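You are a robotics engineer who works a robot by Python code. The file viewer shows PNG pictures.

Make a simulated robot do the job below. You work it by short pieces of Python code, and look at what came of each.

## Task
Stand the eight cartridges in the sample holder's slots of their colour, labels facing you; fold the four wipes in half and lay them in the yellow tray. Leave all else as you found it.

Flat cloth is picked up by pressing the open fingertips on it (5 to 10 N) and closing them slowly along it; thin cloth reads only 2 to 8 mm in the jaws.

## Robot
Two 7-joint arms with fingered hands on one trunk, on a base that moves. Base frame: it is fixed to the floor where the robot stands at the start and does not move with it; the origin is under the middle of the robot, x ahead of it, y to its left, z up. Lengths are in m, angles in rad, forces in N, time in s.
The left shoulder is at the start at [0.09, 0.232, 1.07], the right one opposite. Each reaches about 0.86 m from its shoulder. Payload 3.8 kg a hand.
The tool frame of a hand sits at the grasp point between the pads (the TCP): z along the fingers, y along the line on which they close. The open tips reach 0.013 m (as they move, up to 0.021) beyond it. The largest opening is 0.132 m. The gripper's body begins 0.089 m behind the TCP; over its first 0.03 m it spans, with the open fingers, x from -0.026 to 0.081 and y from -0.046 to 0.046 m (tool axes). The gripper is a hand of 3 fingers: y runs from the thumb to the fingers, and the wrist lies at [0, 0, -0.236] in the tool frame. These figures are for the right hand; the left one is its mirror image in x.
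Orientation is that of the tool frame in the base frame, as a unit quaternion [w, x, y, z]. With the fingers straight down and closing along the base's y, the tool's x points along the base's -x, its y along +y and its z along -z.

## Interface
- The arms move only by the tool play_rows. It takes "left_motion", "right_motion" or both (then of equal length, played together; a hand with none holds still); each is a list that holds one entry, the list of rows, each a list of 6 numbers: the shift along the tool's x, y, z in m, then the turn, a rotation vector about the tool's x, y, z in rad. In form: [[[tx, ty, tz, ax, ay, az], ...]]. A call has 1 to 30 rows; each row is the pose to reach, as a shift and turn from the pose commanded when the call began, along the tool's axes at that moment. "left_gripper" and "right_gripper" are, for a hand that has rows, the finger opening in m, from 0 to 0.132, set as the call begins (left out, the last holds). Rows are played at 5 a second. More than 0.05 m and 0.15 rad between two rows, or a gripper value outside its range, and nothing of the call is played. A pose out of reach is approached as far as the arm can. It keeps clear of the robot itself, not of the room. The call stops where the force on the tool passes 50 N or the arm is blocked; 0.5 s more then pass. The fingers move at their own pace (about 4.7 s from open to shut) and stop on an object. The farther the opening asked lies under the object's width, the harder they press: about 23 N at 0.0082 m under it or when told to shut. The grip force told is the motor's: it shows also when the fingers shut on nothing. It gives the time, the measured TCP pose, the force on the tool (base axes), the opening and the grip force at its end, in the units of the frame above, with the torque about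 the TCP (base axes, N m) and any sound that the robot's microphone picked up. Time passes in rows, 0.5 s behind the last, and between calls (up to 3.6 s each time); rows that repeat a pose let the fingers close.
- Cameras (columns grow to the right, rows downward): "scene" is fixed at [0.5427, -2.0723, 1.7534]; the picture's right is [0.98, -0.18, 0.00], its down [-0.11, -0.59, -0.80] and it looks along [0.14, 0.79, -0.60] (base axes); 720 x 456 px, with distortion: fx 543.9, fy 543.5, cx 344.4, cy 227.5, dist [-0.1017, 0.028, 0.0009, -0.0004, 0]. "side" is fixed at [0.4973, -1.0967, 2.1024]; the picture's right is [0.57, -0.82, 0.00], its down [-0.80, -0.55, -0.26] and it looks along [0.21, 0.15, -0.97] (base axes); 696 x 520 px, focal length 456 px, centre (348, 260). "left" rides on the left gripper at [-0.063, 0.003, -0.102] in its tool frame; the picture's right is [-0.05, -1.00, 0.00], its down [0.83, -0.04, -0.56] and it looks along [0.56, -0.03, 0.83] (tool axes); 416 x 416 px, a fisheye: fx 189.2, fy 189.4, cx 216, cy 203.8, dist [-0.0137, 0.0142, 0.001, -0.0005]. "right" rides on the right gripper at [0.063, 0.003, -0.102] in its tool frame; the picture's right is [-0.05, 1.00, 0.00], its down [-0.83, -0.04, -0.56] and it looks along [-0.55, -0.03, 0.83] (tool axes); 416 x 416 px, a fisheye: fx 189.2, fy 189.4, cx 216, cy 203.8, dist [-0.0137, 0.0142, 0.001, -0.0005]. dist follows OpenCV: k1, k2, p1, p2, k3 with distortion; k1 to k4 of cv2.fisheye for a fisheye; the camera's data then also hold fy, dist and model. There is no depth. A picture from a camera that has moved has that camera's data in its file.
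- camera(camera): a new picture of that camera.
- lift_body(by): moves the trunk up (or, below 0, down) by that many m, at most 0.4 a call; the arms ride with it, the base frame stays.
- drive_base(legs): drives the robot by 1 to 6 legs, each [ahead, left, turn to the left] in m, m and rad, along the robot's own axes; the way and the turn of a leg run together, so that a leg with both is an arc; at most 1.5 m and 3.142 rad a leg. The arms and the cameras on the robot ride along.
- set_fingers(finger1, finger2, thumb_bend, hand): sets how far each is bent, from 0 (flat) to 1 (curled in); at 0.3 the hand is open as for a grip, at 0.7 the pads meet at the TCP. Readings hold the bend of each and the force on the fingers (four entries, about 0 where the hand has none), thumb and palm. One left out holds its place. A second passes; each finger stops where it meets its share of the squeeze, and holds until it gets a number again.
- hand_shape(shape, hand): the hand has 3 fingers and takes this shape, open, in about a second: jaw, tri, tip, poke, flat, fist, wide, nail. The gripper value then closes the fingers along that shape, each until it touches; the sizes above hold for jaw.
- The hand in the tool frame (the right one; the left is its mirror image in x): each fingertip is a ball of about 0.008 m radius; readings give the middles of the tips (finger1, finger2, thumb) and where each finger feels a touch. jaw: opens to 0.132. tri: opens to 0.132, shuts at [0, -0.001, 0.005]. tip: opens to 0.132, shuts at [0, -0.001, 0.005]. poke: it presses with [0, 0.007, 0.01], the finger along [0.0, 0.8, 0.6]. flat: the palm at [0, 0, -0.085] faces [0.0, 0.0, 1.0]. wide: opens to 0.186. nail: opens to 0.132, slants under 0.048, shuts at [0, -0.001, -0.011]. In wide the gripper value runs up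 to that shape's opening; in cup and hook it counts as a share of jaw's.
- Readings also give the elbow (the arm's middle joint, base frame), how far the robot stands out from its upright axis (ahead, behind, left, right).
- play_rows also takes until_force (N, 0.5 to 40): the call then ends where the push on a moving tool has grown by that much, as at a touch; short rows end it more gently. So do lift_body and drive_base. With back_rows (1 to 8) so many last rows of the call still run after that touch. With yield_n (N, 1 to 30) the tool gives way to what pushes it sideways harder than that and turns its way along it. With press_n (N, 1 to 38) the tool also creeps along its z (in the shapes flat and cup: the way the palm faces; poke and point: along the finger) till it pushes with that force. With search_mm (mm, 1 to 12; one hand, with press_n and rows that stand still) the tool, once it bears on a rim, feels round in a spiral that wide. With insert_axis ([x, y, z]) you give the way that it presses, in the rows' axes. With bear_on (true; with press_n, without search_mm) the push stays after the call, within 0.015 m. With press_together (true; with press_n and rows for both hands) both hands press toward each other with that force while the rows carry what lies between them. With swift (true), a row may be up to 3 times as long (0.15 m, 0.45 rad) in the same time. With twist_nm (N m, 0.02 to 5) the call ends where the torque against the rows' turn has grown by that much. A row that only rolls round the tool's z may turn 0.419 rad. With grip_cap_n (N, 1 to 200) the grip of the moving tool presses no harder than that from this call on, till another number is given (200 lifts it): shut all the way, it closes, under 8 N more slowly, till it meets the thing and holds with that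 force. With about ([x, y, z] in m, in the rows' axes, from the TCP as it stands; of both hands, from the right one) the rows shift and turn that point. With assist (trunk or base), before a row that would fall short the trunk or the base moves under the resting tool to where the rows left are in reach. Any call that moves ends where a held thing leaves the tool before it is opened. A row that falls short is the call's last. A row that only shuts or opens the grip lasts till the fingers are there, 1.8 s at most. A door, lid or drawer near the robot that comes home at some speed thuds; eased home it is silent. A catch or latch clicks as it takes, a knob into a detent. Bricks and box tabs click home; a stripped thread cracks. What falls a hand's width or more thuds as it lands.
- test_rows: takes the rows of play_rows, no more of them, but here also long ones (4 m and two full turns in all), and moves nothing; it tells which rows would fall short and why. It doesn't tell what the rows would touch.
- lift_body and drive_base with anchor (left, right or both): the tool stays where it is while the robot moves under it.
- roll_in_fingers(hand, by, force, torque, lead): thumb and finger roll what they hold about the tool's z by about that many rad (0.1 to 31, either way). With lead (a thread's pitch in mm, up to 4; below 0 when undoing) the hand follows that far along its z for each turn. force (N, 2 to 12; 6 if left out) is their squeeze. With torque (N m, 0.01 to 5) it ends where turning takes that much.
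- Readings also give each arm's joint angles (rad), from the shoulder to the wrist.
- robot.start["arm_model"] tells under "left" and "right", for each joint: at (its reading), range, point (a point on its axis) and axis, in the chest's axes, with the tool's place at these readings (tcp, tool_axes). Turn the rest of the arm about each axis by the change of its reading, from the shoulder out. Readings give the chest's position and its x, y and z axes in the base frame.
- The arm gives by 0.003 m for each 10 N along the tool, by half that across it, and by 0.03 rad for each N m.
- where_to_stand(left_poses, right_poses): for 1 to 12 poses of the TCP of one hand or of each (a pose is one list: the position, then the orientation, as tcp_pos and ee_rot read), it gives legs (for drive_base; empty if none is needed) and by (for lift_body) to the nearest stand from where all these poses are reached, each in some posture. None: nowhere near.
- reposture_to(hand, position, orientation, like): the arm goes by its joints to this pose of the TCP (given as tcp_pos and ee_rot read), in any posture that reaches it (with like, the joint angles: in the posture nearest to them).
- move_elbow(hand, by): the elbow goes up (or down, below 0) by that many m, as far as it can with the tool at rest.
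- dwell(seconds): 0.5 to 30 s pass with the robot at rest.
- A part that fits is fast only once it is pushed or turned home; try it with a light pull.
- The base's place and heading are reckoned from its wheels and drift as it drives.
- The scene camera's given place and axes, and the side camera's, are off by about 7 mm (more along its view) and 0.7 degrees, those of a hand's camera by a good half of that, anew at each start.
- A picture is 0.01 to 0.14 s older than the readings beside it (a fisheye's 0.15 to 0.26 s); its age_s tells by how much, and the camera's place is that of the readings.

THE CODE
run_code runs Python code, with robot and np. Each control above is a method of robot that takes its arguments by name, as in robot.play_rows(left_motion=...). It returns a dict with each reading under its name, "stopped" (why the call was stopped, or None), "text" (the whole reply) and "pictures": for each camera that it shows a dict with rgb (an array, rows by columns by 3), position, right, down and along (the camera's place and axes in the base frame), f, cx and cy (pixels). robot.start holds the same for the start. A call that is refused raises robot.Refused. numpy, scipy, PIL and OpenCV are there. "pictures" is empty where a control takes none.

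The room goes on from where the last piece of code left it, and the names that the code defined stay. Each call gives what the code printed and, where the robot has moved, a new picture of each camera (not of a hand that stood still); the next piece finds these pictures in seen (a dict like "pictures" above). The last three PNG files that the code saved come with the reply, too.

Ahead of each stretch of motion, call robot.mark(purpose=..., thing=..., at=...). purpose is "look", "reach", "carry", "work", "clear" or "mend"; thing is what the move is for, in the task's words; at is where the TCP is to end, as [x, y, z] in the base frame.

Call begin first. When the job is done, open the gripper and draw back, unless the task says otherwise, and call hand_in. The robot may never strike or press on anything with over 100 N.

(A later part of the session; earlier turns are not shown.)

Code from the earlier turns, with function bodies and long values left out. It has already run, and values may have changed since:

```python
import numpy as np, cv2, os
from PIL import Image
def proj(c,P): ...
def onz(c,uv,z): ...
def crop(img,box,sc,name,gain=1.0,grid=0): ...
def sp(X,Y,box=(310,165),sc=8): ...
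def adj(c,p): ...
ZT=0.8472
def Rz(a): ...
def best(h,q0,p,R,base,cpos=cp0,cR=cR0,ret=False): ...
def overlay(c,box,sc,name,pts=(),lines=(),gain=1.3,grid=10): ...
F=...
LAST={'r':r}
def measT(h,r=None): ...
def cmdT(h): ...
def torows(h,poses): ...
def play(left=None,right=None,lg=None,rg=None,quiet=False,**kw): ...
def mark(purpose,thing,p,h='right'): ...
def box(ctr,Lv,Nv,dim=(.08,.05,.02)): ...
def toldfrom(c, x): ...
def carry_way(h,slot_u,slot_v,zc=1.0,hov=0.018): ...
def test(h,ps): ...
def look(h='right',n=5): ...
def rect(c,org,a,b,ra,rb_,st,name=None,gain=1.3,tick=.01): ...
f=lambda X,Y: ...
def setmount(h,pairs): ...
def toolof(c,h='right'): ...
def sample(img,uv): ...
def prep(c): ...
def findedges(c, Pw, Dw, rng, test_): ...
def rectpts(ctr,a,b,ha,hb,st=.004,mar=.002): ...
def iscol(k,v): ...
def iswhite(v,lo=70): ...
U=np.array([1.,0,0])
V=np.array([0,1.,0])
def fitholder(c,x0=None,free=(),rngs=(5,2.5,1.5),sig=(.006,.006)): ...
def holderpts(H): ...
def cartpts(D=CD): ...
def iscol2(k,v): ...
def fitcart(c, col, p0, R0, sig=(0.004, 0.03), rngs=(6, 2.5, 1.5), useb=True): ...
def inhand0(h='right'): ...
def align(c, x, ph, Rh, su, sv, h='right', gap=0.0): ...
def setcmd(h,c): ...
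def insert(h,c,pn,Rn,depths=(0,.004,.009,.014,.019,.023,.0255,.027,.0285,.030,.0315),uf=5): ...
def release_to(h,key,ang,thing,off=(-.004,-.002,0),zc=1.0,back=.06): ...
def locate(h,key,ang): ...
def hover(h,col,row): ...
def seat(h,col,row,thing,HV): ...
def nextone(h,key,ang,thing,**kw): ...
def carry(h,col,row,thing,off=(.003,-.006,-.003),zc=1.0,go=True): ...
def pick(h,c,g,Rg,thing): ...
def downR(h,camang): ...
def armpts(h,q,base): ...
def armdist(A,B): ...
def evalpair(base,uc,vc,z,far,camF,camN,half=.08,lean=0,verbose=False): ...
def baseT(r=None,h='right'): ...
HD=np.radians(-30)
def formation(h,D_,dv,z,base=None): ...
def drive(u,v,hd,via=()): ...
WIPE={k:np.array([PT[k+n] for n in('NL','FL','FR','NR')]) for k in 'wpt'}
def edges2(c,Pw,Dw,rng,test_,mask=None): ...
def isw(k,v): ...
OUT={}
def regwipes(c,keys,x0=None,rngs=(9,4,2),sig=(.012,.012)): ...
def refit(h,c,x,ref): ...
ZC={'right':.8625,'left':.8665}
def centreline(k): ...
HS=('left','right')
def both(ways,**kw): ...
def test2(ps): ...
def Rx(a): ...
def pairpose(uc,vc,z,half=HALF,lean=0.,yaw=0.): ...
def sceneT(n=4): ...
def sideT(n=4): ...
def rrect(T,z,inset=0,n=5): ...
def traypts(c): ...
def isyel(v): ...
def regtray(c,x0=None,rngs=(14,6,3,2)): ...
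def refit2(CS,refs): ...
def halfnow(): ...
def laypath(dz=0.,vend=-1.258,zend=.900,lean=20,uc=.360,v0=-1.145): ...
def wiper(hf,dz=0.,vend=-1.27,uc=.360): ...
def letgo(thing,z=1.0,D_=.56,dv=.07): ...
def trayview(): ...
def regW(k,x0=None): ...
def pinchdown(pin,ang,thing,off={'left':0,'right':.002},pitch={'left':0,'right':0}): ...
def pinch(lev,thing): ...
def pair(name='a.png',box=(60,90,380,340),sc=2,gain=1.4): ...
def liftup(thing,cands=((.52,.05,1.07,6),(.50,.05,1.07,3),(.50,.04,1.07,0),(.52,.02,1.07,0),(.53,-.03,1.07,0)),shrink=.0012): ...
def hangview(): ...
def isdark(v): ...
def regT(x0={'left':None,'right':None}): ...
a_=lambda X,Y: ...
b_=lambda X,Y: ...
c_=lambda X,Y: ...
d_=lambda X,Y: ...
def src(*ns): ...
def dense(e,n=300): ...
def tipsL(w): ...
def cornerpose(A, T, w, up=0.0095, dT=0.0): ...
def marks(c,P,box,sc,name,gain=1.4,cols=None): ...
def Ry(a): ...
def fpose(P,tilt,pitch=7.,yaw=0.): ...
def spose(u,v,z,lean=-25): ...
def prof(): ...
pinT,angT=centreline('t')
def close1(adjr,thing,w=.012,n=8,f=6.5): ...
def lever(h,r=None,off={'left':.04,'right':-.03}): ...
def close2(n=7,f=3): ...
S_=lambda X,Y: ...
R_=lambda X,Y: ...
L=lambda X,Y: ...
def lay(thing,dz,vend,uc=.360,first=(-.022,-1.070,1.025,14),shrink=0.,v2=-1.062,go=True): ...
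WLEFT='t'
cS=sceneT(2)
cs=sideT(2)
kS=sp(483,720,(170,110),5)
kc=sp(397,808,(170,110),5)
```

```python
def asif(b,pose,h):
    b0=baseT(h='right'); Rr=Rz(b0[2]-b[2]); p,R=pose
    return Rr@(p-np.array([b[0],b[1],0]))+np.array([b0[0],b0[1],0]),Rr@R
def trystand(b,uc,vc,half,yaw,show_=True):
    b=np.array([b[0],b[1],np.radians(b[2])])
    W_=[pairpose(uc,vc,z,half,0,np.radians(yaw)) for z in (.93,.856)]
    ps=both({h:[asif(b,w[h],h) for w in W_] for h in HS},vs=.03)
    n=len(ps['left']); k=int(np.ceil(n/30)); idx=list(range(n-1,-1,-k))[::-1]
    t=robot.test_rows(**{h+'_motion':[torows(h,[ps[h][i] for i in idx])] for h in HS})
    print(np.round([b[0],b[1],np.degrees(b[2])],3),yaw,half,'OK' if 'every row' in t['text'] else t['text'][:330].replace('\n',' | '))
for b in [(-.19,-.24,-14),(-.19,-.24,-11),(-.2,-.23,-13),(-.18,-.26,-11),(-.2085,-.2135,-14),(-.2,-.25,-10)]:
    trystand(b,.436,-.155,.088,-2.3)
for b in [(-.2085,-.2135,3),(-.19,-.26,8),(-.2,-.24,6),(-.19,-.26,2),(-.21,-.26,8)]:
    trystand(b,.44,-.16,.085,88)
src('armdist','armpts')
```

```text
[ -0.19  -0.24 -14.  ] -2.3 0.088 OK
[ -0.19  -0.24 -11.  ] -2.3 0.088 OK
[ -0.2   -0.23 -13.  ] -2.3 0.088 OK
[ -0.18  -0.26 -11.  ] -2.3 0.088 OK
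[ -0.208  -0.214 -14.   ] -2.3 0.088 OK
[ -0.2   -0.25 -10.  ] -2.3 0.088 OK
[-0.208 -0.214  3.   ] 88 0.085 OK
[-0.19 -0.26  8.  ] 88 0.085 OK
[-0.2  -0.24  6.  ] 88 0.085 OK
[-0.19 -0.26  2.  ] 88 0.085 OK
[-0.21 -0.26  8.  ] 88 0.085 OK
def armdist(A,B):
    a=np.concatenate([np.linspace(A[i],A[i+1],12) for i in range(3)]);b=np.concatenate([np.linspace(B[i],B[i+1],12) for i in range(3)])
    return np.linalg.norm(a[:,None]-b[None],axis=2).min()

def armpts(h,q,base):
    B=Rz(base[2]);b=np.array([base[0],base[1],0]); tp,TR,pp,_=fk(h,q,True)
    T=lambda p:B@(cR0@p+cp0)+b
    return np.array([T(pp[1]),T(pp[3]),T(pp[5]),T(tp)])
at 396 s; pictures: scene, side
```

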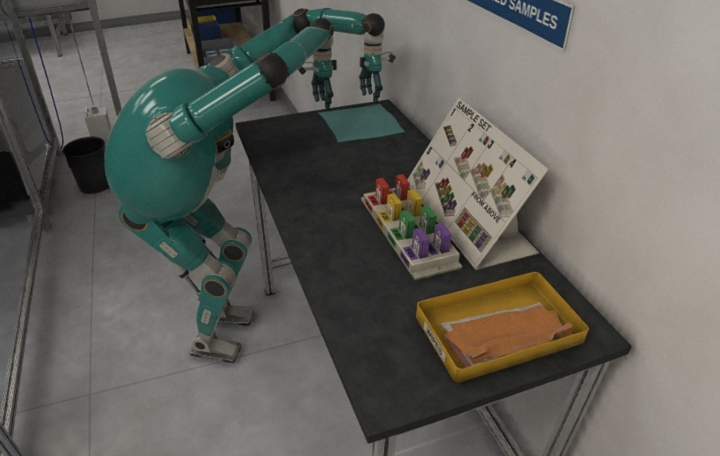

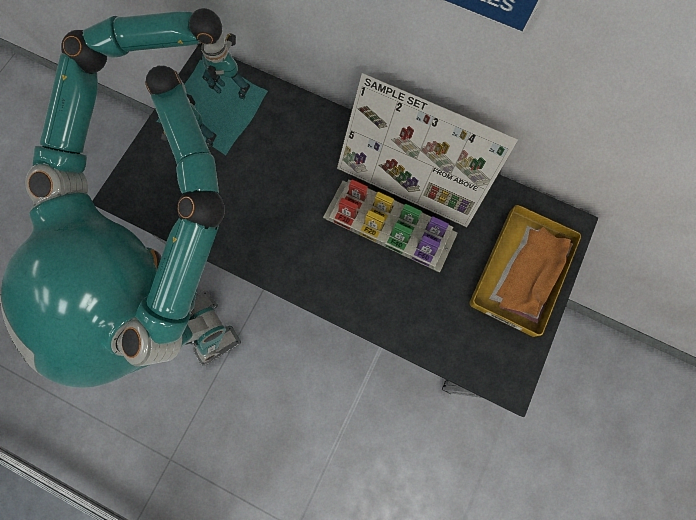

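```python
b0=np.array([0,0,0.])
for nm,ql,qr in (('orange pinch',[2.187,0.934,-1.695,1.004,-1.23,1.463,-0.649],[2.363,0.176,-1.623,0.941,-1.157,1.415,2.356]),('carry',[2.665,1.419,-1.662,1.424,-1.161,2.023,-0.473],[2.817,0.01,-1.339,0.663,-0.916,1.766,2.416]),('lay',[2.272,0.66,-1.77,0.641,-1.319,1.834,-0.658],[2.288,0.428,-1.452,1.127,-1.044,1.342,2.206]),('form',[2.433,1.183,-1.651,1.29,-1.171,1.693,-0.438],[2.604,0.244,-1.492,1.042,-1.045,1.613,2.391])):
    print(nm,armdist(armpts('left',np.array(ql),b0),armpts('right',np.array(qr),b0)))
def evalposes(base,P,q0s):
    base=np.array([base[0],base[1],np.radians(base[2])]); out={h:best(h,q0s[h],P[h][0],P[h][1],base) for h in HS}
    return [round(float(out[h][0]),2) for h in HS],round(float(armdist(*[armpts(h,out[h][1],base) for h in HS])),3),{h:out[h][1].round(2).tolist() for h in HS}
Q0={'left':[2.19,.93,-1.7,1.,-1.23,1.46,-.65],'right':[2.36,.18,-1.62,.94,-1.16,1.42,2.36]}
for b in [(-.19,-.24,-13),(-.19,-.25,-15),(-.20,-.23,-15),(-.185,-.26,-14),(-.2085,-.2135,-15)]:
    P=pairpose(.434,-.155,.862,.09,0,np.radians(-2.3)); P['right']=(P['right'][0],Ry(np.radians(-3))@P['right'][1])
    print(b,evalposes(b,P,Q0)[:2])
Q1={'left':[2.19,.6,-1.7,1.,-1.23,1.46,.6],'right':[2.3,.4,-1.62,.94,-1.16,1.42,1.3]}
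for b in [(-.2085,-.2135,3),(-.2,-.24,6),(-.19,-.26,8),(-.19,-.26,3),(-.20,-.26,6)]:
    print(b,evalposes(b,pairpose(.44,-.16,.862,.085,0,np.radians(88)),Q1))
```

```text
orange pinch 0.11848233578289775
carry 0.1395514224578439
lay 0.11741215922460593
form 0.14063326562209663
(-0.19, -0.24, -13) ([0.61, 0.44], 0.093)
(-0.19, -0.25, -15) ([0.63, 0.35], 0.097)
(-0.2, -0.23, -15) ([0.6, 0.41], 0.091)
(-0.185, -0.26, -14) ([0.63, 0.36], 0.097)
(-0.2085, -0.2135, -15) ([0.57, 0.44], 0.084)
(-0.2085, -0.2135, 3) ([0.64, 0.63], 0.17, {'left': [2.33, 0.67, -1.92, 0.93, -1.01, 1.37, 0.54], 'right': [2.33, 0.62, -1.89, 0.97, -1.02, 1.36, 0.81]})
(-0.2, -0.24, 6) ([0.64, 0.64], 0.17, {'left': [2.33, 0.65, -1.91, 0.92, -1.01, 1.37, 0.5], 'right': [2.31, 0.67, -1.82, 1.06, -1.1, 1.37, 0.92]})
(-0.19, -0.26, 8) ([0.64, 0.64], 0.17, {'left': [2.33, 0.66, -1.91, 0.95, -1.01, 1.36, 0.48], 'right': [2.32, 0.7, -1.82, 1.13, -1.11, 1.35, 0.99]})
(-0.19, -0.26, 3) ([0.64, 0.62], 0.17, {'left': [2.3, 0.84, -1.85, 1.12, -1.11, 1.36, 0.58], 'right': [2.32, 0.54, -1.81, 0.96, -1.08, 1.39, 0.91]})
(-0.2, -0.26, 6) ([0.64, 0.63], 0.17, {'left': [2.32, 0.69, -1.92, 0.94, -1.01, 1.37, 0.48], 'right': [2.31, 0.61, -1.82, 1.0, -1.09, 1.38, 0.92]})
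at 396 s; pictures: none, as the robot has not moved
```

```python
def centreline2(k,half):
    Q,D,S=OUT[k]; a=np.polyfit(Q[S==1][:,1],Q[S==1][:,0],1); b=np.polyfit(Q[S==3][:,1],Q[S==3][:,0],1); m=(a+b)/2
    vc=(Q[S==0][:,1].mean()+Q[S==2][:,1].mean())/2
    return {h:np.array([np.polyval(m,vc+sg*half),vc+sg*half,ZC[h]]) for h,sg in(('left',1),('right',-1))},np.pi/2-np.arctan(m[0])
HT=.095
pin,yaw=centreline2('t',HT); print(pin,np.degrees(yaw))
mark('reach','teal wipe',pin['left'],'left')
r=drive(-.203,-.255,np.radians(6))
```

```text
{'left': array([ 0.4453, -0.0651,  0.8665]), 'right': array([ 0.44  , -0.2551,  0.8625])} 88.38295273087962
legs [[0.013, -0.04, 0.593]]
t 397.9 stopped None
left tcp [0.3542 0.0701 1.004 ] err [0. 0. 0.] [0. 0. 0.] F [-0.1 -0.3 -0.1] M [ 0.03 -0.02  0.02] gap 0.0517 grip 0.1
   q [2.433, 1.183, -1.651, 1.29, -1.171, 1.693, -0.438] elbow [0.08 0.18 1.19] ff [0.1, 0.1, 0.1, 0.0, 0.0, 0.0] tips [[-0.0119, 0.0326, 0.0046], [0.0119, 0.0333, 0.0053], [0.0006, -0.0349, 0.004]]
right tcp [ 0.2142 -0.0234  1.    ] err [0. 0. 0.] [0. 0. 0.] F [0.1 0.2 0. ] M [-0.03  0.03  0.  ] gap 0.0513 grip 0.1
   q [2.604, 0.244, -1.492, 1.042, -1.045, 1.613, 2.391] elbow [ 0.16 -0.32  1.21] ff [0.0, 0.0, 0.1, 0.0, 0.0, 0.1] tips [[0.0128, 0.0334, 0.0046], [-0.0113, 0.0329, 0.0043], [0.0002, -0.0359, 0.0044]]
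   ['stops so far: 1']
base [-0.2086 -0.25    0.1208]
at 398 s; pictures: scene, right, left, side
```

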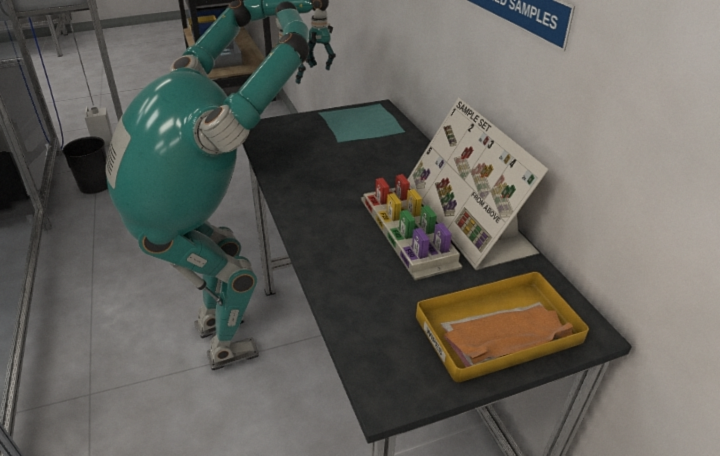

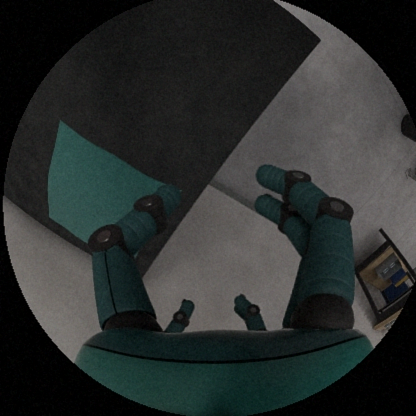

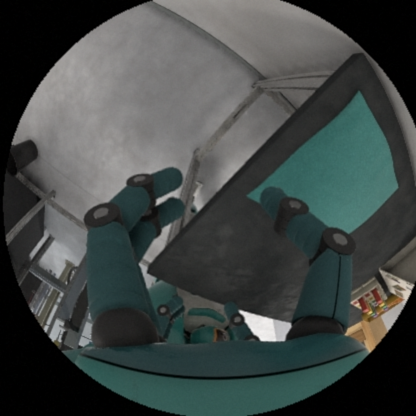

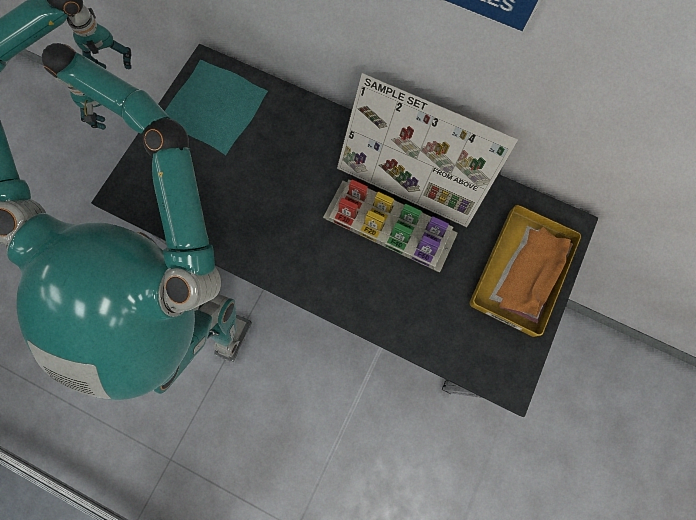

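```python
mid=(pin['left']+pin['right'])/2
W_=[pairpose(.375,-.065,.975,.09,0,np.radians(62)),pairpose(mid[0],mid[1],.925,HT,0,yaw)]
ps=both({h:[w[h] for w in W_] for h in HS},vs=.035,va=.12,blend=.5); print(len(ps['left']))
if test2({h:ps[h]+[pairpose(mid[0],mid[1],.856,HT,0,yaw)[h]] for h in HS}):
    r=play(**ps,lg=.05,rg=.05)
    CS={}
    for h,nm in(('left','a.png'),('right','b.png')):
        c=look(h,3); x,n,e=regwipes(c,WLEFT,None,rngs=(16,9,4,2),sig=(.02,.015)); print(h,x,n,round(e,2)); CS[h]=(c,x)
        overlay(adj(c,x),(0,0,416,340),1.8,nm,np.concatenate([OUT[j][0] for j in WLEFT]))
```

```text
12
t 400.6 stopped None
left tcp [ 0.4452 -0.0655  0.9286] err [-0.0002 -0.0003 -0.0004] [ 0.     0.003 -0.002] F [-0.6 -0.2  0.1] M [ 0.04 -0.1   0.02] gap 0.0517 grip 0.1
   q [2.33, 0.658, -1.703, 0.778, -1.141, 1.588, 0.429] elbow [0.17 0.04 1.15] ff [0.0, 0.0, 0.1, 0.1, 0.0, 0.0] tips [[-0.0119, 0.0326, 0.0046], [0.0119, 0.0333, 0.0053], [0.0006, -0.0349, 0.004]]
right tcp [ 0.4405 -0.2557  0.9245] err [ 0.0006 -0.0006 -0.0005] [ 0.003 -0.    -0.001] F [-0.1  0.3  0. ] M [-0.03 -0.02  0.  ] gap 0.0513 grip 0.2
   q [2.264, 0.681, -1.501, 0.949, -1.299, 1.62, 0.906] elbow [ 0.23 -0.47  1.14] ff [0.0, 0.1, 0.1, 0.0, 0.0, 0.1] tips [[0.0128, 0.0334, 0.0046], [-0.0113, 0.0329, 0.0043], [0.0002, -0.0359, 0.0044]]
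   ["left joints allow a turn about the tool's z of: [3.491, -2.618]", "right joints allow a turn about the tool's z of: [2.094, -3.84]", 'stops so far: 1']
left [-0.0035 -0.0046 -0.0033  0.0031  0.0004 -0.0129] 74 0.14
right [ 0.0016 -0.002   0.0051  0.0045  0.0021 -0.0094] 58 0.13
at 401 s; pictures: scene, right, left, side, a.png, b.png
```

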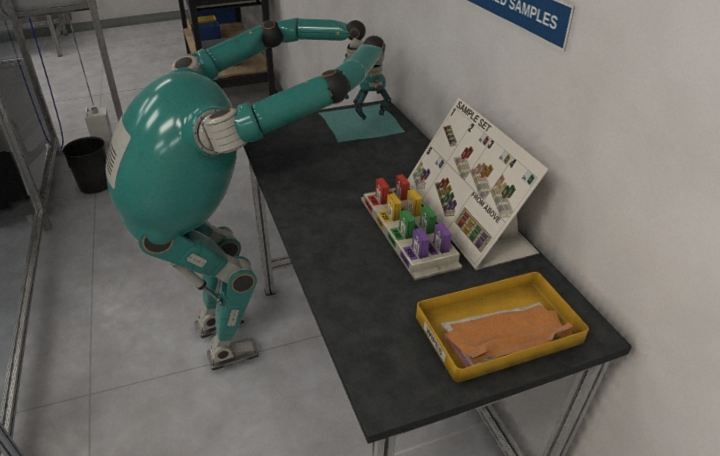

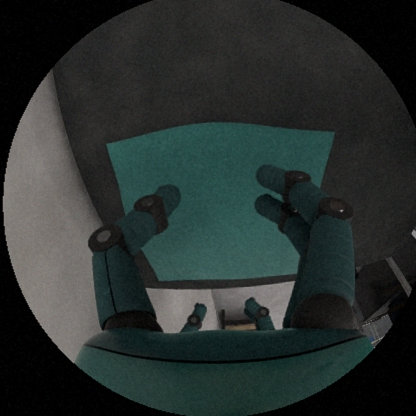

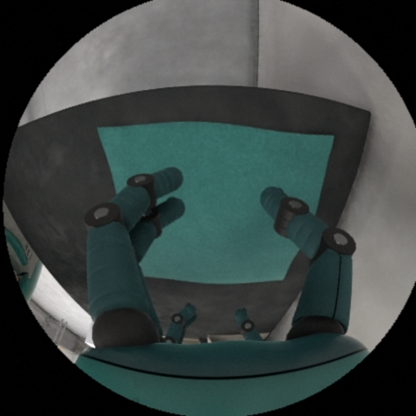

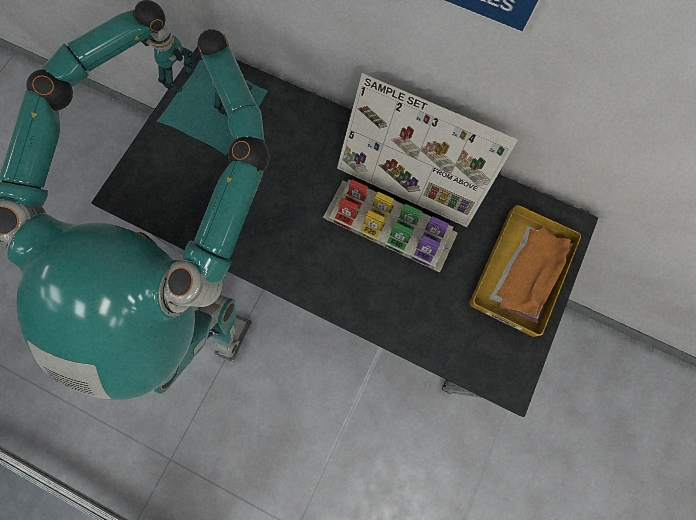

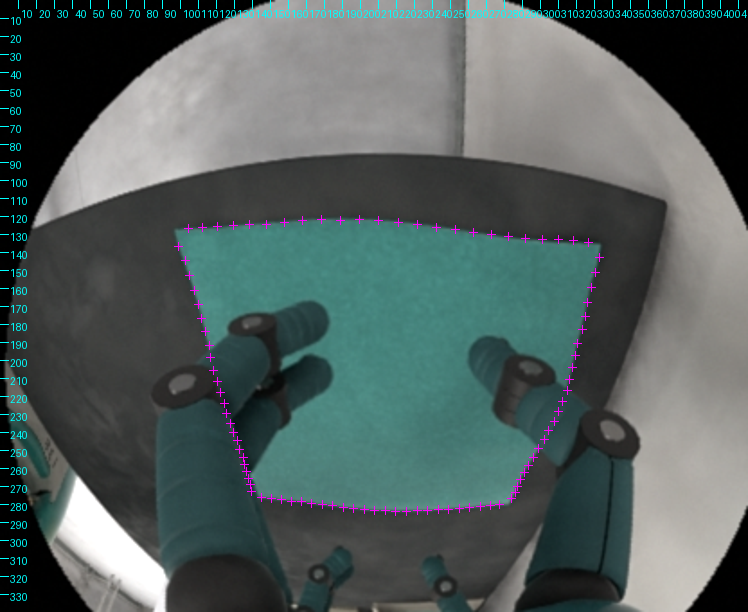

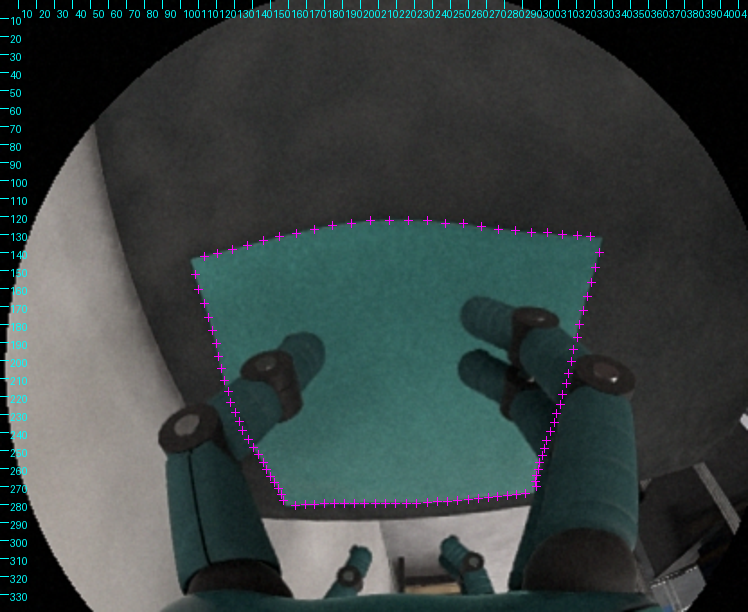

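```python
refit2(CS,{h:np.r_[pin[h][:2],ZT] for h in HS}); print({h:measT(h)[0] for h in HS},baseT())
RL={'left':.009,'right':.012}
RW={h:Rz(yaw)@Rx(RL[h])@downR(h,0 if h=='left' else 180) for h in HS}
tgt={h:pin[h]+[-.005,0,0] for h in HS}
ps=both({h:[(tgt[h]+[0,0,.025],RW[h]),(tgt[h]+[0,0,.004],RW[h])] for h in HS},vs=.02)
mark('reach','teal wipe',tgt['left'],'left')
r=play(**ps,quiet=True)
M0={h:Rz(-yaw)@F[h].R.T@r[h+'_ft_torque'] for h in HS}; print(M0,{h:r[h+'_wrist_force'] for h in HS})
def lever2(h,r=None):
    r=r or LAST['r']; f=Rz(-yaw)@F[h].R.T@r[h+'_wrist_force']; m=Rz(-yaw)@F[h].R.T@r[h+'_ft_torque']
    return round(float((m[0]-M0[h][0]-.013*f[1])/max(f[2],1)),4)
r=play(**{h:[cmdT(h)]*5 for h in HS},press_n=6.5)
print({h:lever2(h) for h in HS}); pair();
```

```text
{'left': array([ 0.4408, -0.0695,  0.9286]), 'right': array([ 0.4424, -0.2569,  0.9245])} [-0.2066 -0.244   0.1096]
{'left': array([-0.0839, -0.0309,  0.02  ]), 'right': array([0.021 , 0.0077, 0.    ])} {'left': [-0.5, -0.3, 0.1], 'right': [0.1, 0.1, 0.4]}
t 403.6 stopped None
left tcp [ 0.4411 -0.0648  0.8653] err [0. 0. 0.] [0. 0. 0.] F [0.  0.3 7.4] M [ 0.12 -0.11  0.03] gap 0.0502 grip 0.1
   q [2.238, 0.672, -1.717, 0.853, -1.178, 1.475, 0.48] elbow [0.17 0.05 1.12] ff [0.1, 0.0, 0.0, 0.0, 0.0, 0.0] tips [[-0.0119, 0.0326, 0.0046], [0.0119, 0.0333, 0.0053], [-0.0004, -0.0334, 0.0034]]
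right tcp [ 0.4345 -0.2545  0.8597] err [0. 0. 0.] [0. 0. 0.] F [ 0.5 -0.5  7.3] M [-0.09 -0.06  0.01] gap 0.0504 grip 0.1
   q [2.164, 0.691, -1.518, 1.049, -1.34, 1.51, 0.946] elbow [ 0.23 -0.48  1.11] ff [0.0, 0.0, 0.0, 0.0, 0.1, 0.0] tips [[0.0128, 0.0334, 0.0046], [-0.0113, 0.0329, 0.0043], [0.0002, -0.0359, 0.0044]]
   ["left joints allow a turn about the tool's z of: [3.491, -2.618]", "right joints allow a turn about the tool's z of: [2.094, -3.84]", 'stops so far: 1']
{'left': -0.0026, 'right': -0.0102}
at 404 s; pictures: scene, right, left, side, a.png
```

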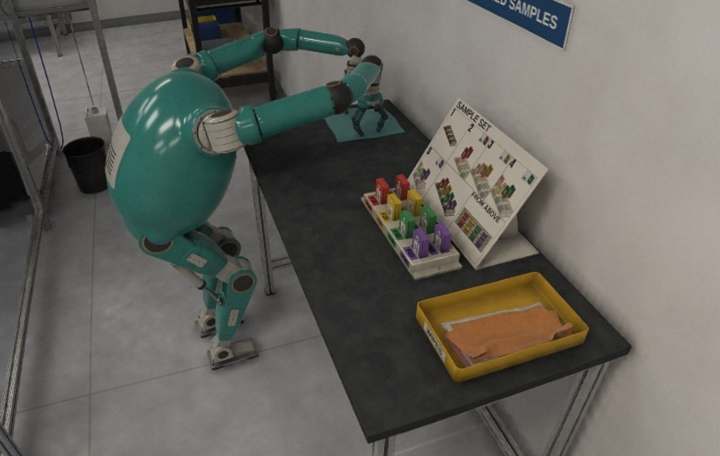

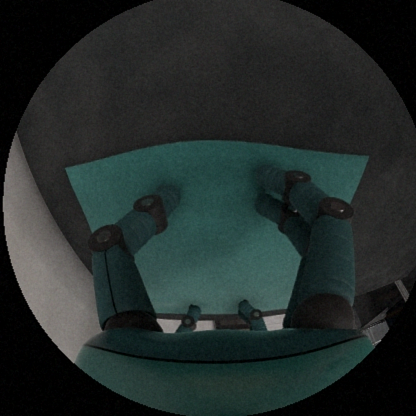

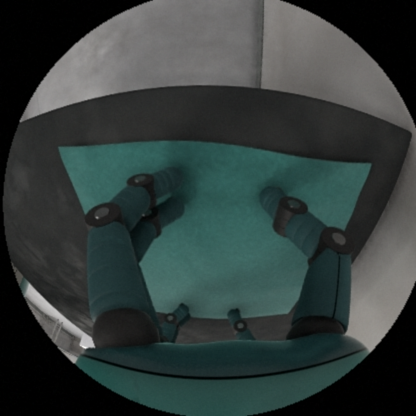

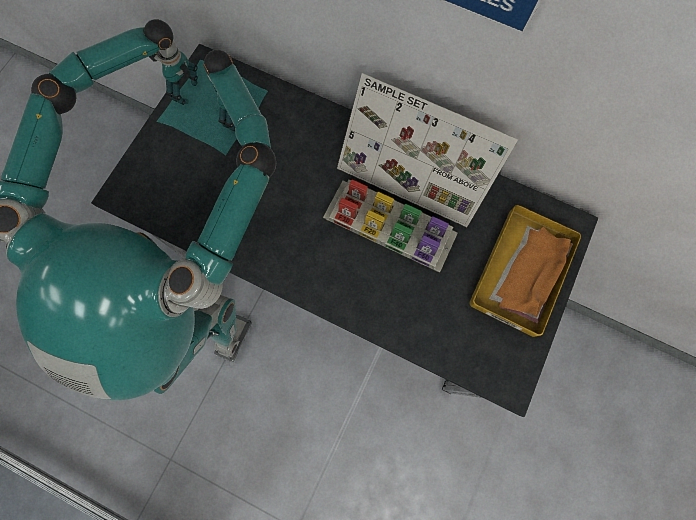

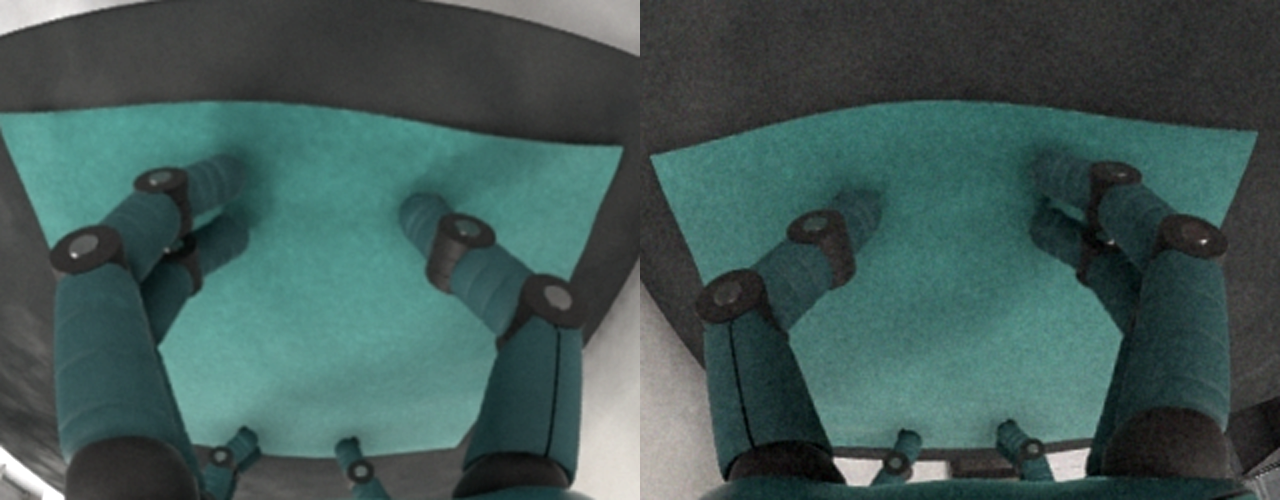

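```python
def rollT(a): return Rz(yaw)@Rx(a)@Rz(-yaw)
mark('work','teal wipe',cmdT('left')[0],'left')
AD={'left':.001,'right':.004}
r=play(**{h:[(cmdT(h)[0],rollT(AD[h])@cmdT(h)[1])]*5 for h in HS},press_n=6.5,lg=.030,rg=.030)
print({h:lever2(h) for h in HS}); cs_=pair(gain=1.7)
print('left corners',onz(cs_[0],[[58,146],[371,163]],.849),'right',onz(cs_[1],[[66,168],[368,156]],.849))
```

```text
t 405.2 stopped stopped in row 5 (left hand): the held thing left the tool; the commanded pose is now the measured one
left tcp [ 0.4408 -0.0656  0.8648] err [0. 0. 0.] [0. 0. 0.] F [ 0.2 -0.5  8.2] M [ 0.02 -0.05  0.02] gap 0.0308 grip 0.1
   q [2.238, 0.67, -1.716, 0.855, -1.176, 1.475, 0.48] elbow [0.17 0.05 1.12] ff [0.0, 0.1, 0.0, 0.0, 3.7, 0.0] tips [[-0.0117, 0.0221, 0.0046], [0.0123, 0.0226, 0.0049], [0.0002, -0.0238, 0.0042]]
right tcp [ 0.4341 -0.2542  0.8593] err [0. 0. 0.] [0. 0. 0.] F [0.1 0.3 0.1] M [-0.02  0.03  0.  ] gap 0.0161 grip 22.9
   q [2.166, 0.682, -1.518, 1.035, -1.335, 1.52, 0.941] elbow [ 0.23 -0.47  1.11] ff [0.0, 0.0, 0.1, 0.0, 0.0, 0.0] tips [[0.0124, 0.0043, -0.0011], [-0.0114, 0.0018, -0.0001], [-0.0001, -0.0046, -0.0042]]
   ["left joints allow a turn about the tool's z of: [3.491, -2.618]", "right joints allow a turn about the tool's z of: [2.094, -3.84]", 'stops so far: 1', 'stopped in row 5 (left hand): the held thing left the tool; the commanded pose is now the measured one']
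{'left': 0.0042, 'right': 0.0128}
left corners [[ 0.311  -0.0277  0.849 ]
 [ 0.5716 -0.0355  0.849 ]] right [[ 0.5509 -0.2857  0.849 ]
 [ 0.3102 -0.2766  0.849 ]]
at 407 s; pictures: scene, right, left, side, a.png
```

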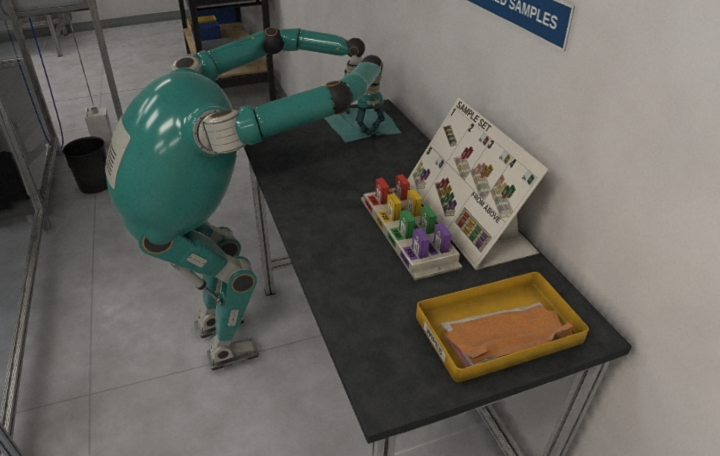

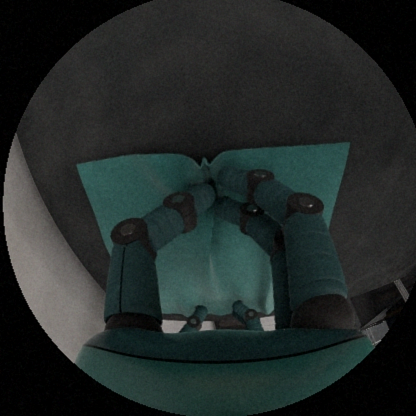

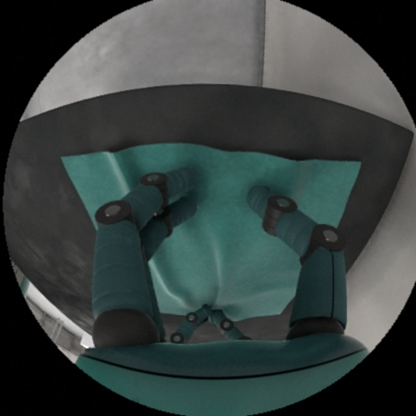

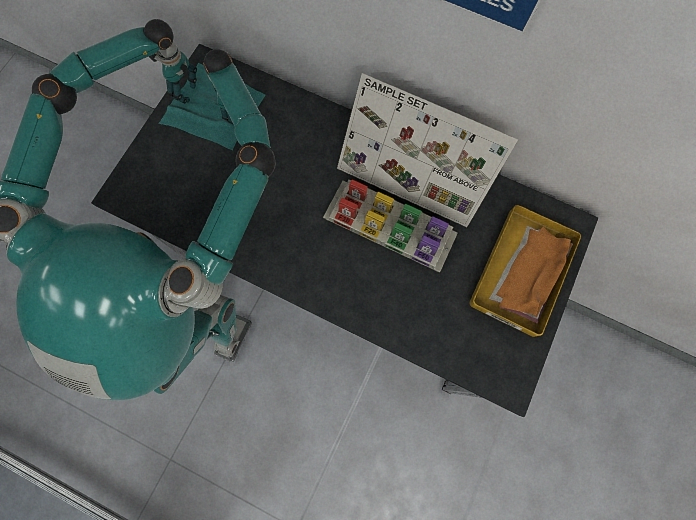

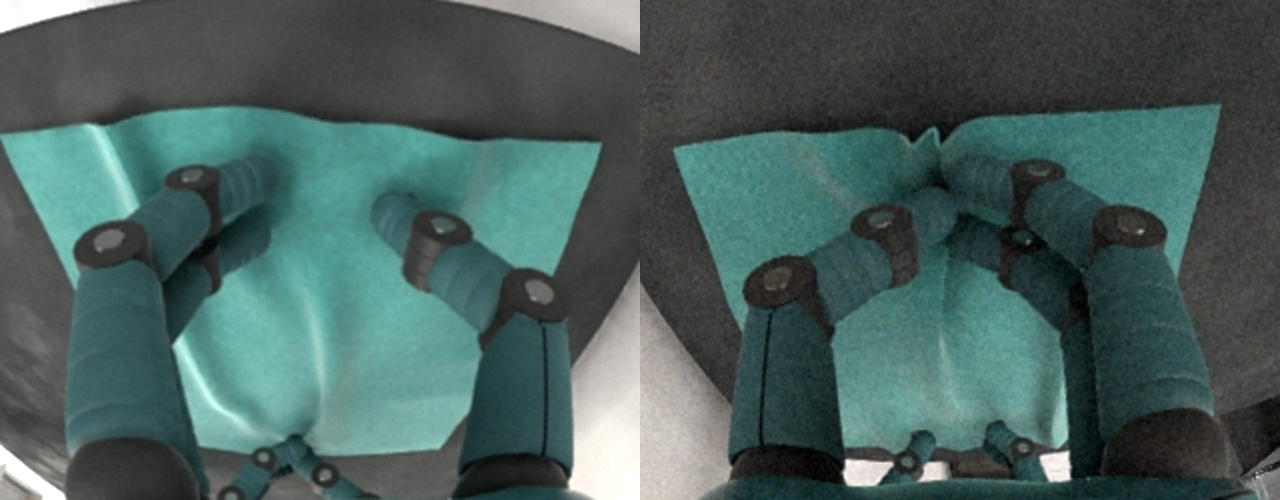

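```python
cr=look('right',4); cl=look('left',4); cS=sceneT(3)
crop(cr['rgb'],(150,135,280,335),5,'a.png',2.6,grid=10)
crop(cl['rgb'],(130,125,300,345),4.6,'b.png',1.9,grid=10)
print('left corners',onz(cl,[[61,156],[361,161]],.849),'right',onz(cr,[[77,163],[350,142]],.849))
i1=rect(cr,[0,0,.849],U,-V,(.29,.59),(.14,.31),.0004,None); i2=rect(cl,[0,0,.849],U,-V,(.29,.59),(.01,.18),.0004,None)
Image.fromarray(np.clip(np.concatenate([i2*1.8,i1*2.4],0),0,255).astype(np.uint8)).save('c.png')
```

```text
left corners [[ 0.3102 -0.0371  0.849 ]
 [ 0.5575 -0.0356  0.849 ]] right [[ 0.5368 -0.2876  0.849 ]
 [ 0.3334 -0.2869  0.849 ]]
at 407 s; pictures: a.png, b.png, c.png
```

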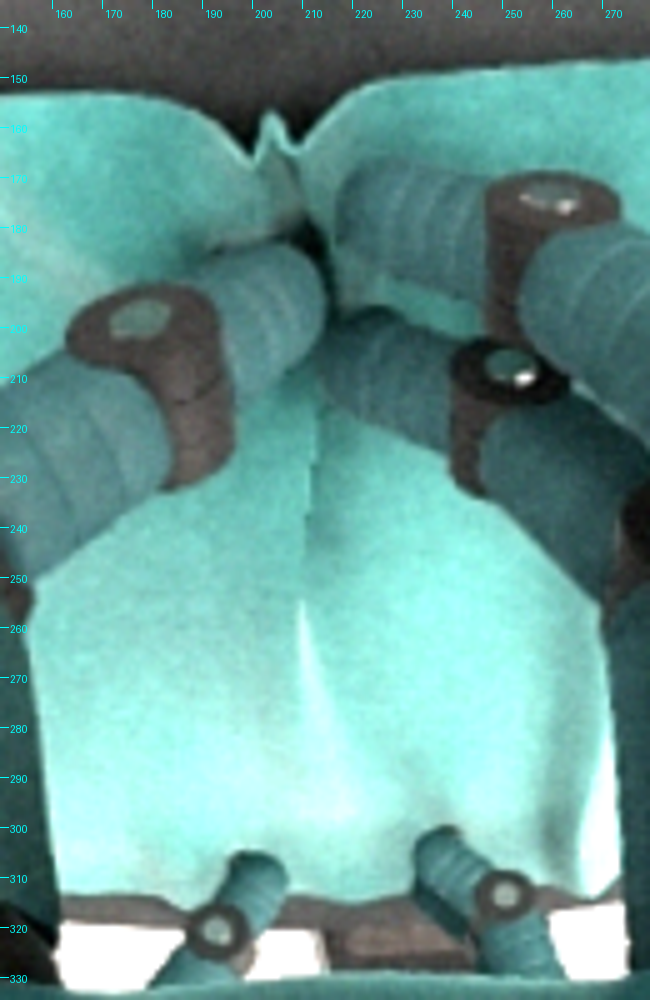

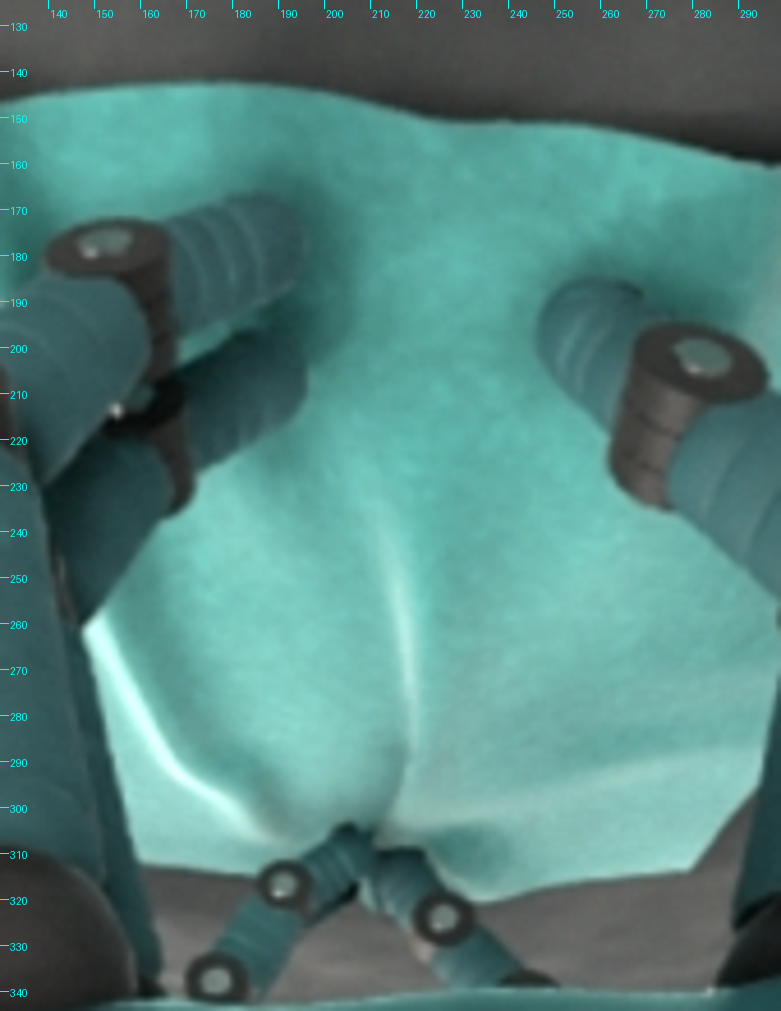

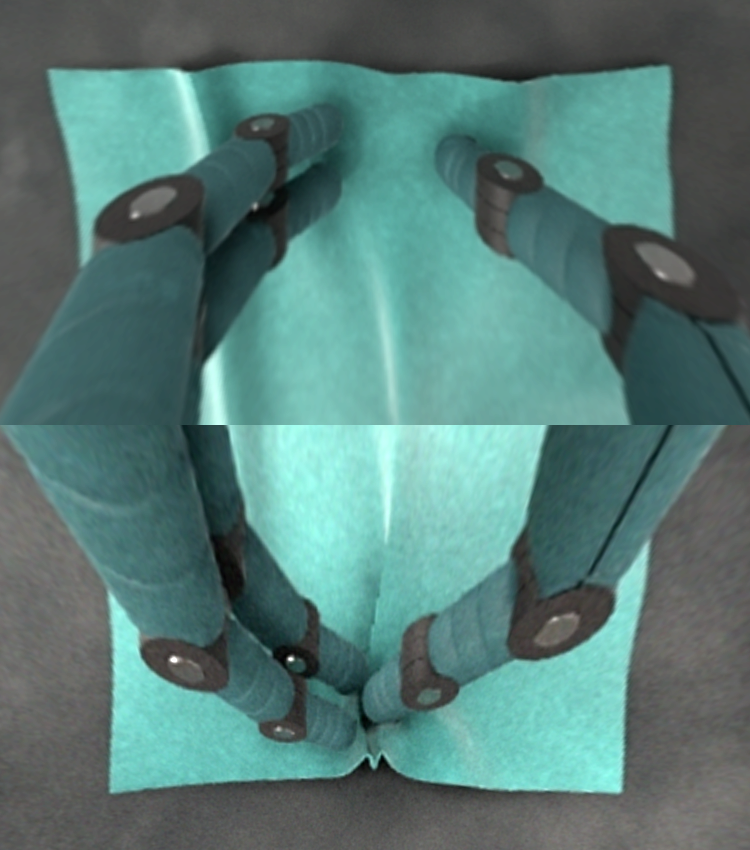

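```python
p,R=cmdT('left'); mark('mend','teal wipe',p,'left')
Rn=rollT(-.004)@R; q=np.array([.433,-.072,p[2]])
rows=[(p+[0,0,.004],R),(p+[-.003,-.002,.008],Rn),(q+[0,0,.009],Rn),(q+[0,0,.008],Rn),(q+[0,0,.005],Rn)]
r=play(left=rows,lg=.052,quiet=True)
M0['left']=Rz(-yaw)@F['left'].R.T@r['left_ft_torque']; print(M0,r['left_wrist_force'])
r=play(left=[cmdT('left')]*5,press_n=6.5)
print(lever2('left')); cl=look('left',2); crop(cl['rgb'],(40,110,390,345),2.8,'a.png',1.9,grid=10)
```

```text
{'left': array([-0.0806, -0.0011,  0.02  ]), 'right': array([0.021 , 0.0077, 0.    ])} [-0.1, -0.3, 0.6]
t 409.2 stopped None
left tcp [ 0.4328 -0.0721  0.8654] err [0. 0. 0.] [0. 0. 0.] F [-0.6  0.4  6.8] M [ 0.02 -0.1   0.01] gap 0.0528 grip 0.0
   q [2.244, 0.689, -1.714, 0.92, -1.18, 1.464, 0.525] elbow [0.17 0.06 1.12] ff [0.1, 0.0, 0.0, 0.2, 0.1, 0.0] tips [[-0.0117, 0.0339, 0.0048], [0.0117, 0.0343, 0.0051], [-0.0007, -0.0348, 0.0044]]
   ["left joints allow a turn about the tool's z of: [3.491, -2.618]", 'stops so far: 1']
-0.0043
at 409 s; pictures: scene, left, side, a.png
```

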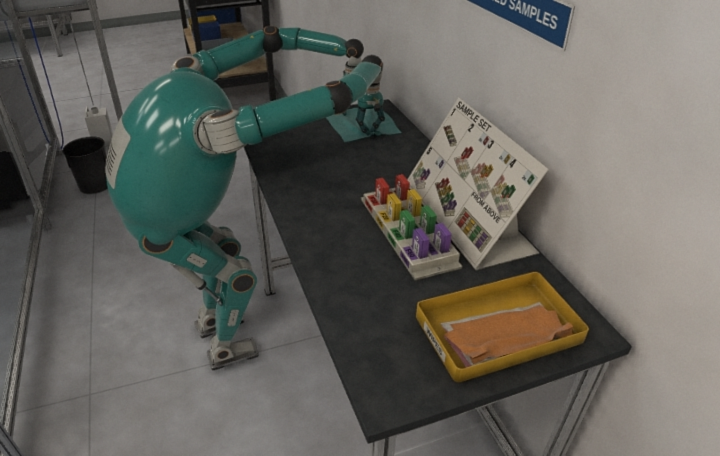

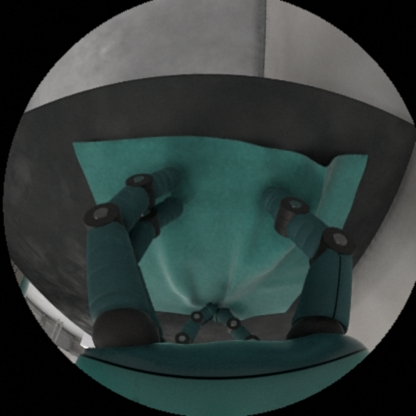

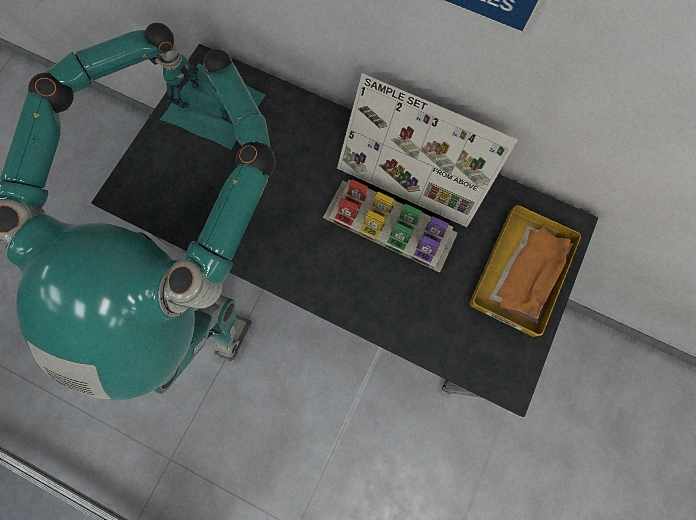

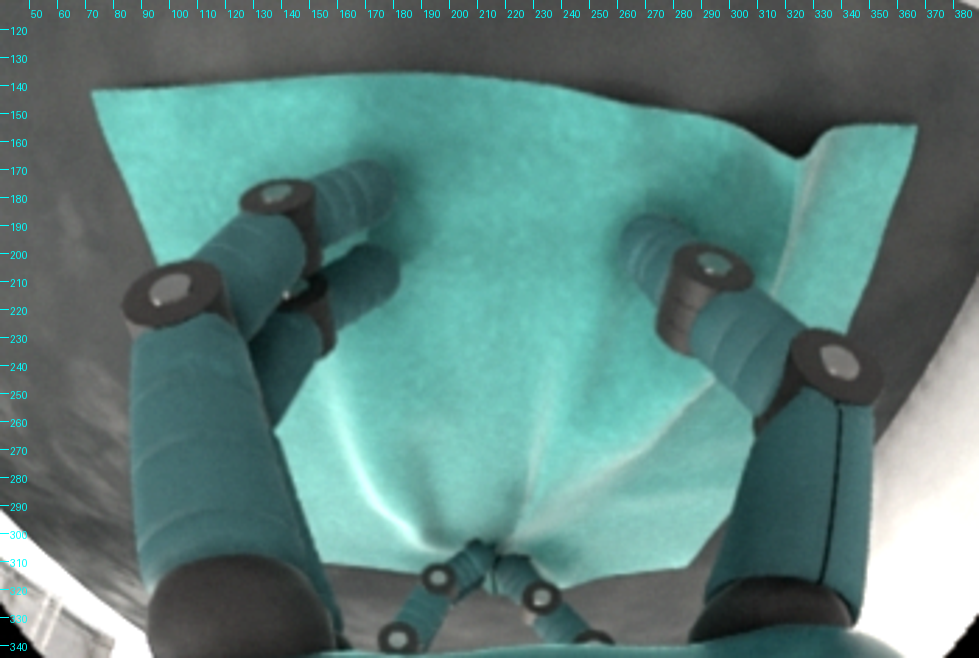

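```python
print(onz(cl,[[72,142],[367,154.5],[85,170],[98,205]],.849), measT('left')[0])
print(WIPE['t'], np.linalg.norm(WIPE['t'][0]-WIPE['t'][1]))
rect(cl,[0,0,.849],U,-V,(.29,.59),(.01,.26),.0004,'a.png',1.8,.02)
```

```text
[[ 0.3212 -0.0329  0.849 ]
 [ 0.5558 -0.0355  0.849 ]
 [ 0.3281 -0.0575  0.849 ]
 [ 0.3308 -0.0913  0.849 ]] [ 0.4328 -0.0721  0.8654]
[[ 0.3141 -0.0288  0.8472]
 [ 0.5693 -0.0336  0.8472]
 [ 0.5629 -0.2867  0.8472]
 [ 0.3077 -0.2796  0.8472]] 0.25525782262818253
at 409 s; pictures: a.png
```

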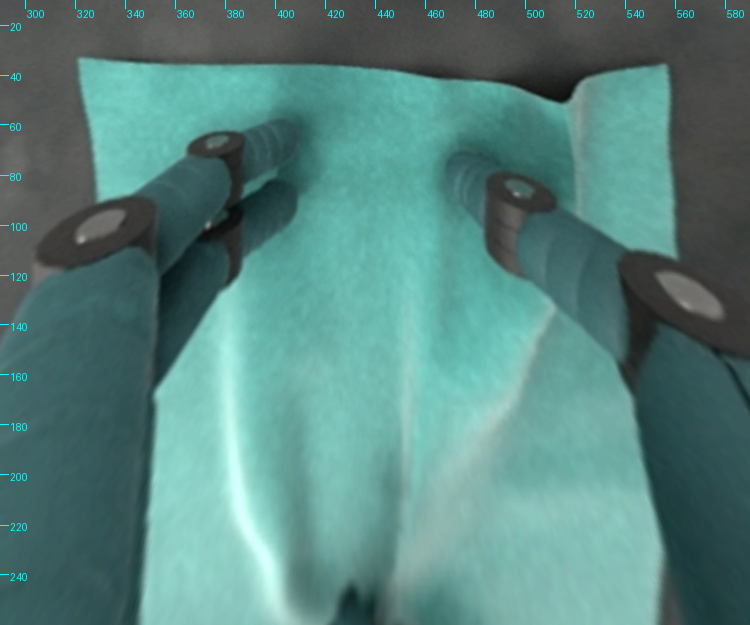

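```python
p,R=cmdT('left'); pr,Rr=cmdT('right')
Ls=[(p+[0,0,.004],R),(p+[0,0,.010],R),(p+[.002,0,.017],R),(p+[.006,0,.022],R),(p+[.009,0,.024],R),(p+[.010,0,.024],R),(p+[.010,0,.024],R),(p+[.010,0,.024],R)]
Rs=[(pr+[0,0,dz],Rr) for dz in (0,0,.003,.009,.017,.025,.031,.034)]
r=play(left=Ls,right=Rs,rg=0)
cs_=pair(box=(40,100,390,345),sc=1.9,gain=1.9)
rect(cs_[0],[0,0,.849],U,-V,(.29,.59),(.01,.26),.0004,'b.png',1.8,.02)
```

```text
t 411.1 stopped None
left tcp [ 0.4424 -0.0721  0.8851] err [-0.0004 -0.     -0.0043] [0.    0.006 0.   ] F [-0.5 -0.1 -0.3] M [ 0.02 -0.08  0.03] gap 0.0519 grip 0.0
   q [2.264, 0.646, -1.702, 0.805, -1.169, 1.525, 0.468] elbow [0.17 0.04 1.13] ff [0.0, 0.0, 0.1, 0.1, 0.1, 0.0] tips [[-0.0117, 0.0339, 0.0048], [0.0117, 0.0343, 0.0051], [-0.0007, -0.0348, 0.0044]]
right tcp [ 0.4346 -0.2546  0.893 ] err [ 0.0006 -0.0004 -0.0003] [ 0.002  0.001 -0.   ] F [0.1 0.2 0.1] M [-0.01  0.02  0.01] gap 0.0 grip 23.0
   q [2.213, 0.688, -1.501, 1.011, -1.316, 1.58, 0.929] elbow [ 0.23 -0.47  1.12] ff [0.1, 0.0, 0.1, 0.1, 0.0, 0.0] tips [[0.0119, 0.0022, 0.0023], [-0.0114, -0.0019, 0.0015], [0.0, -0.0049, 0.001]]
   ["left joints allow a turn about the tool's z of: [3.491, -2.618]", "right joints allow a turn about the tool's z of: [2.094, -3.84]", 'stops so far: 1']
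at 411 s; pictures: scene, right, left, side, a.png, b.png
```

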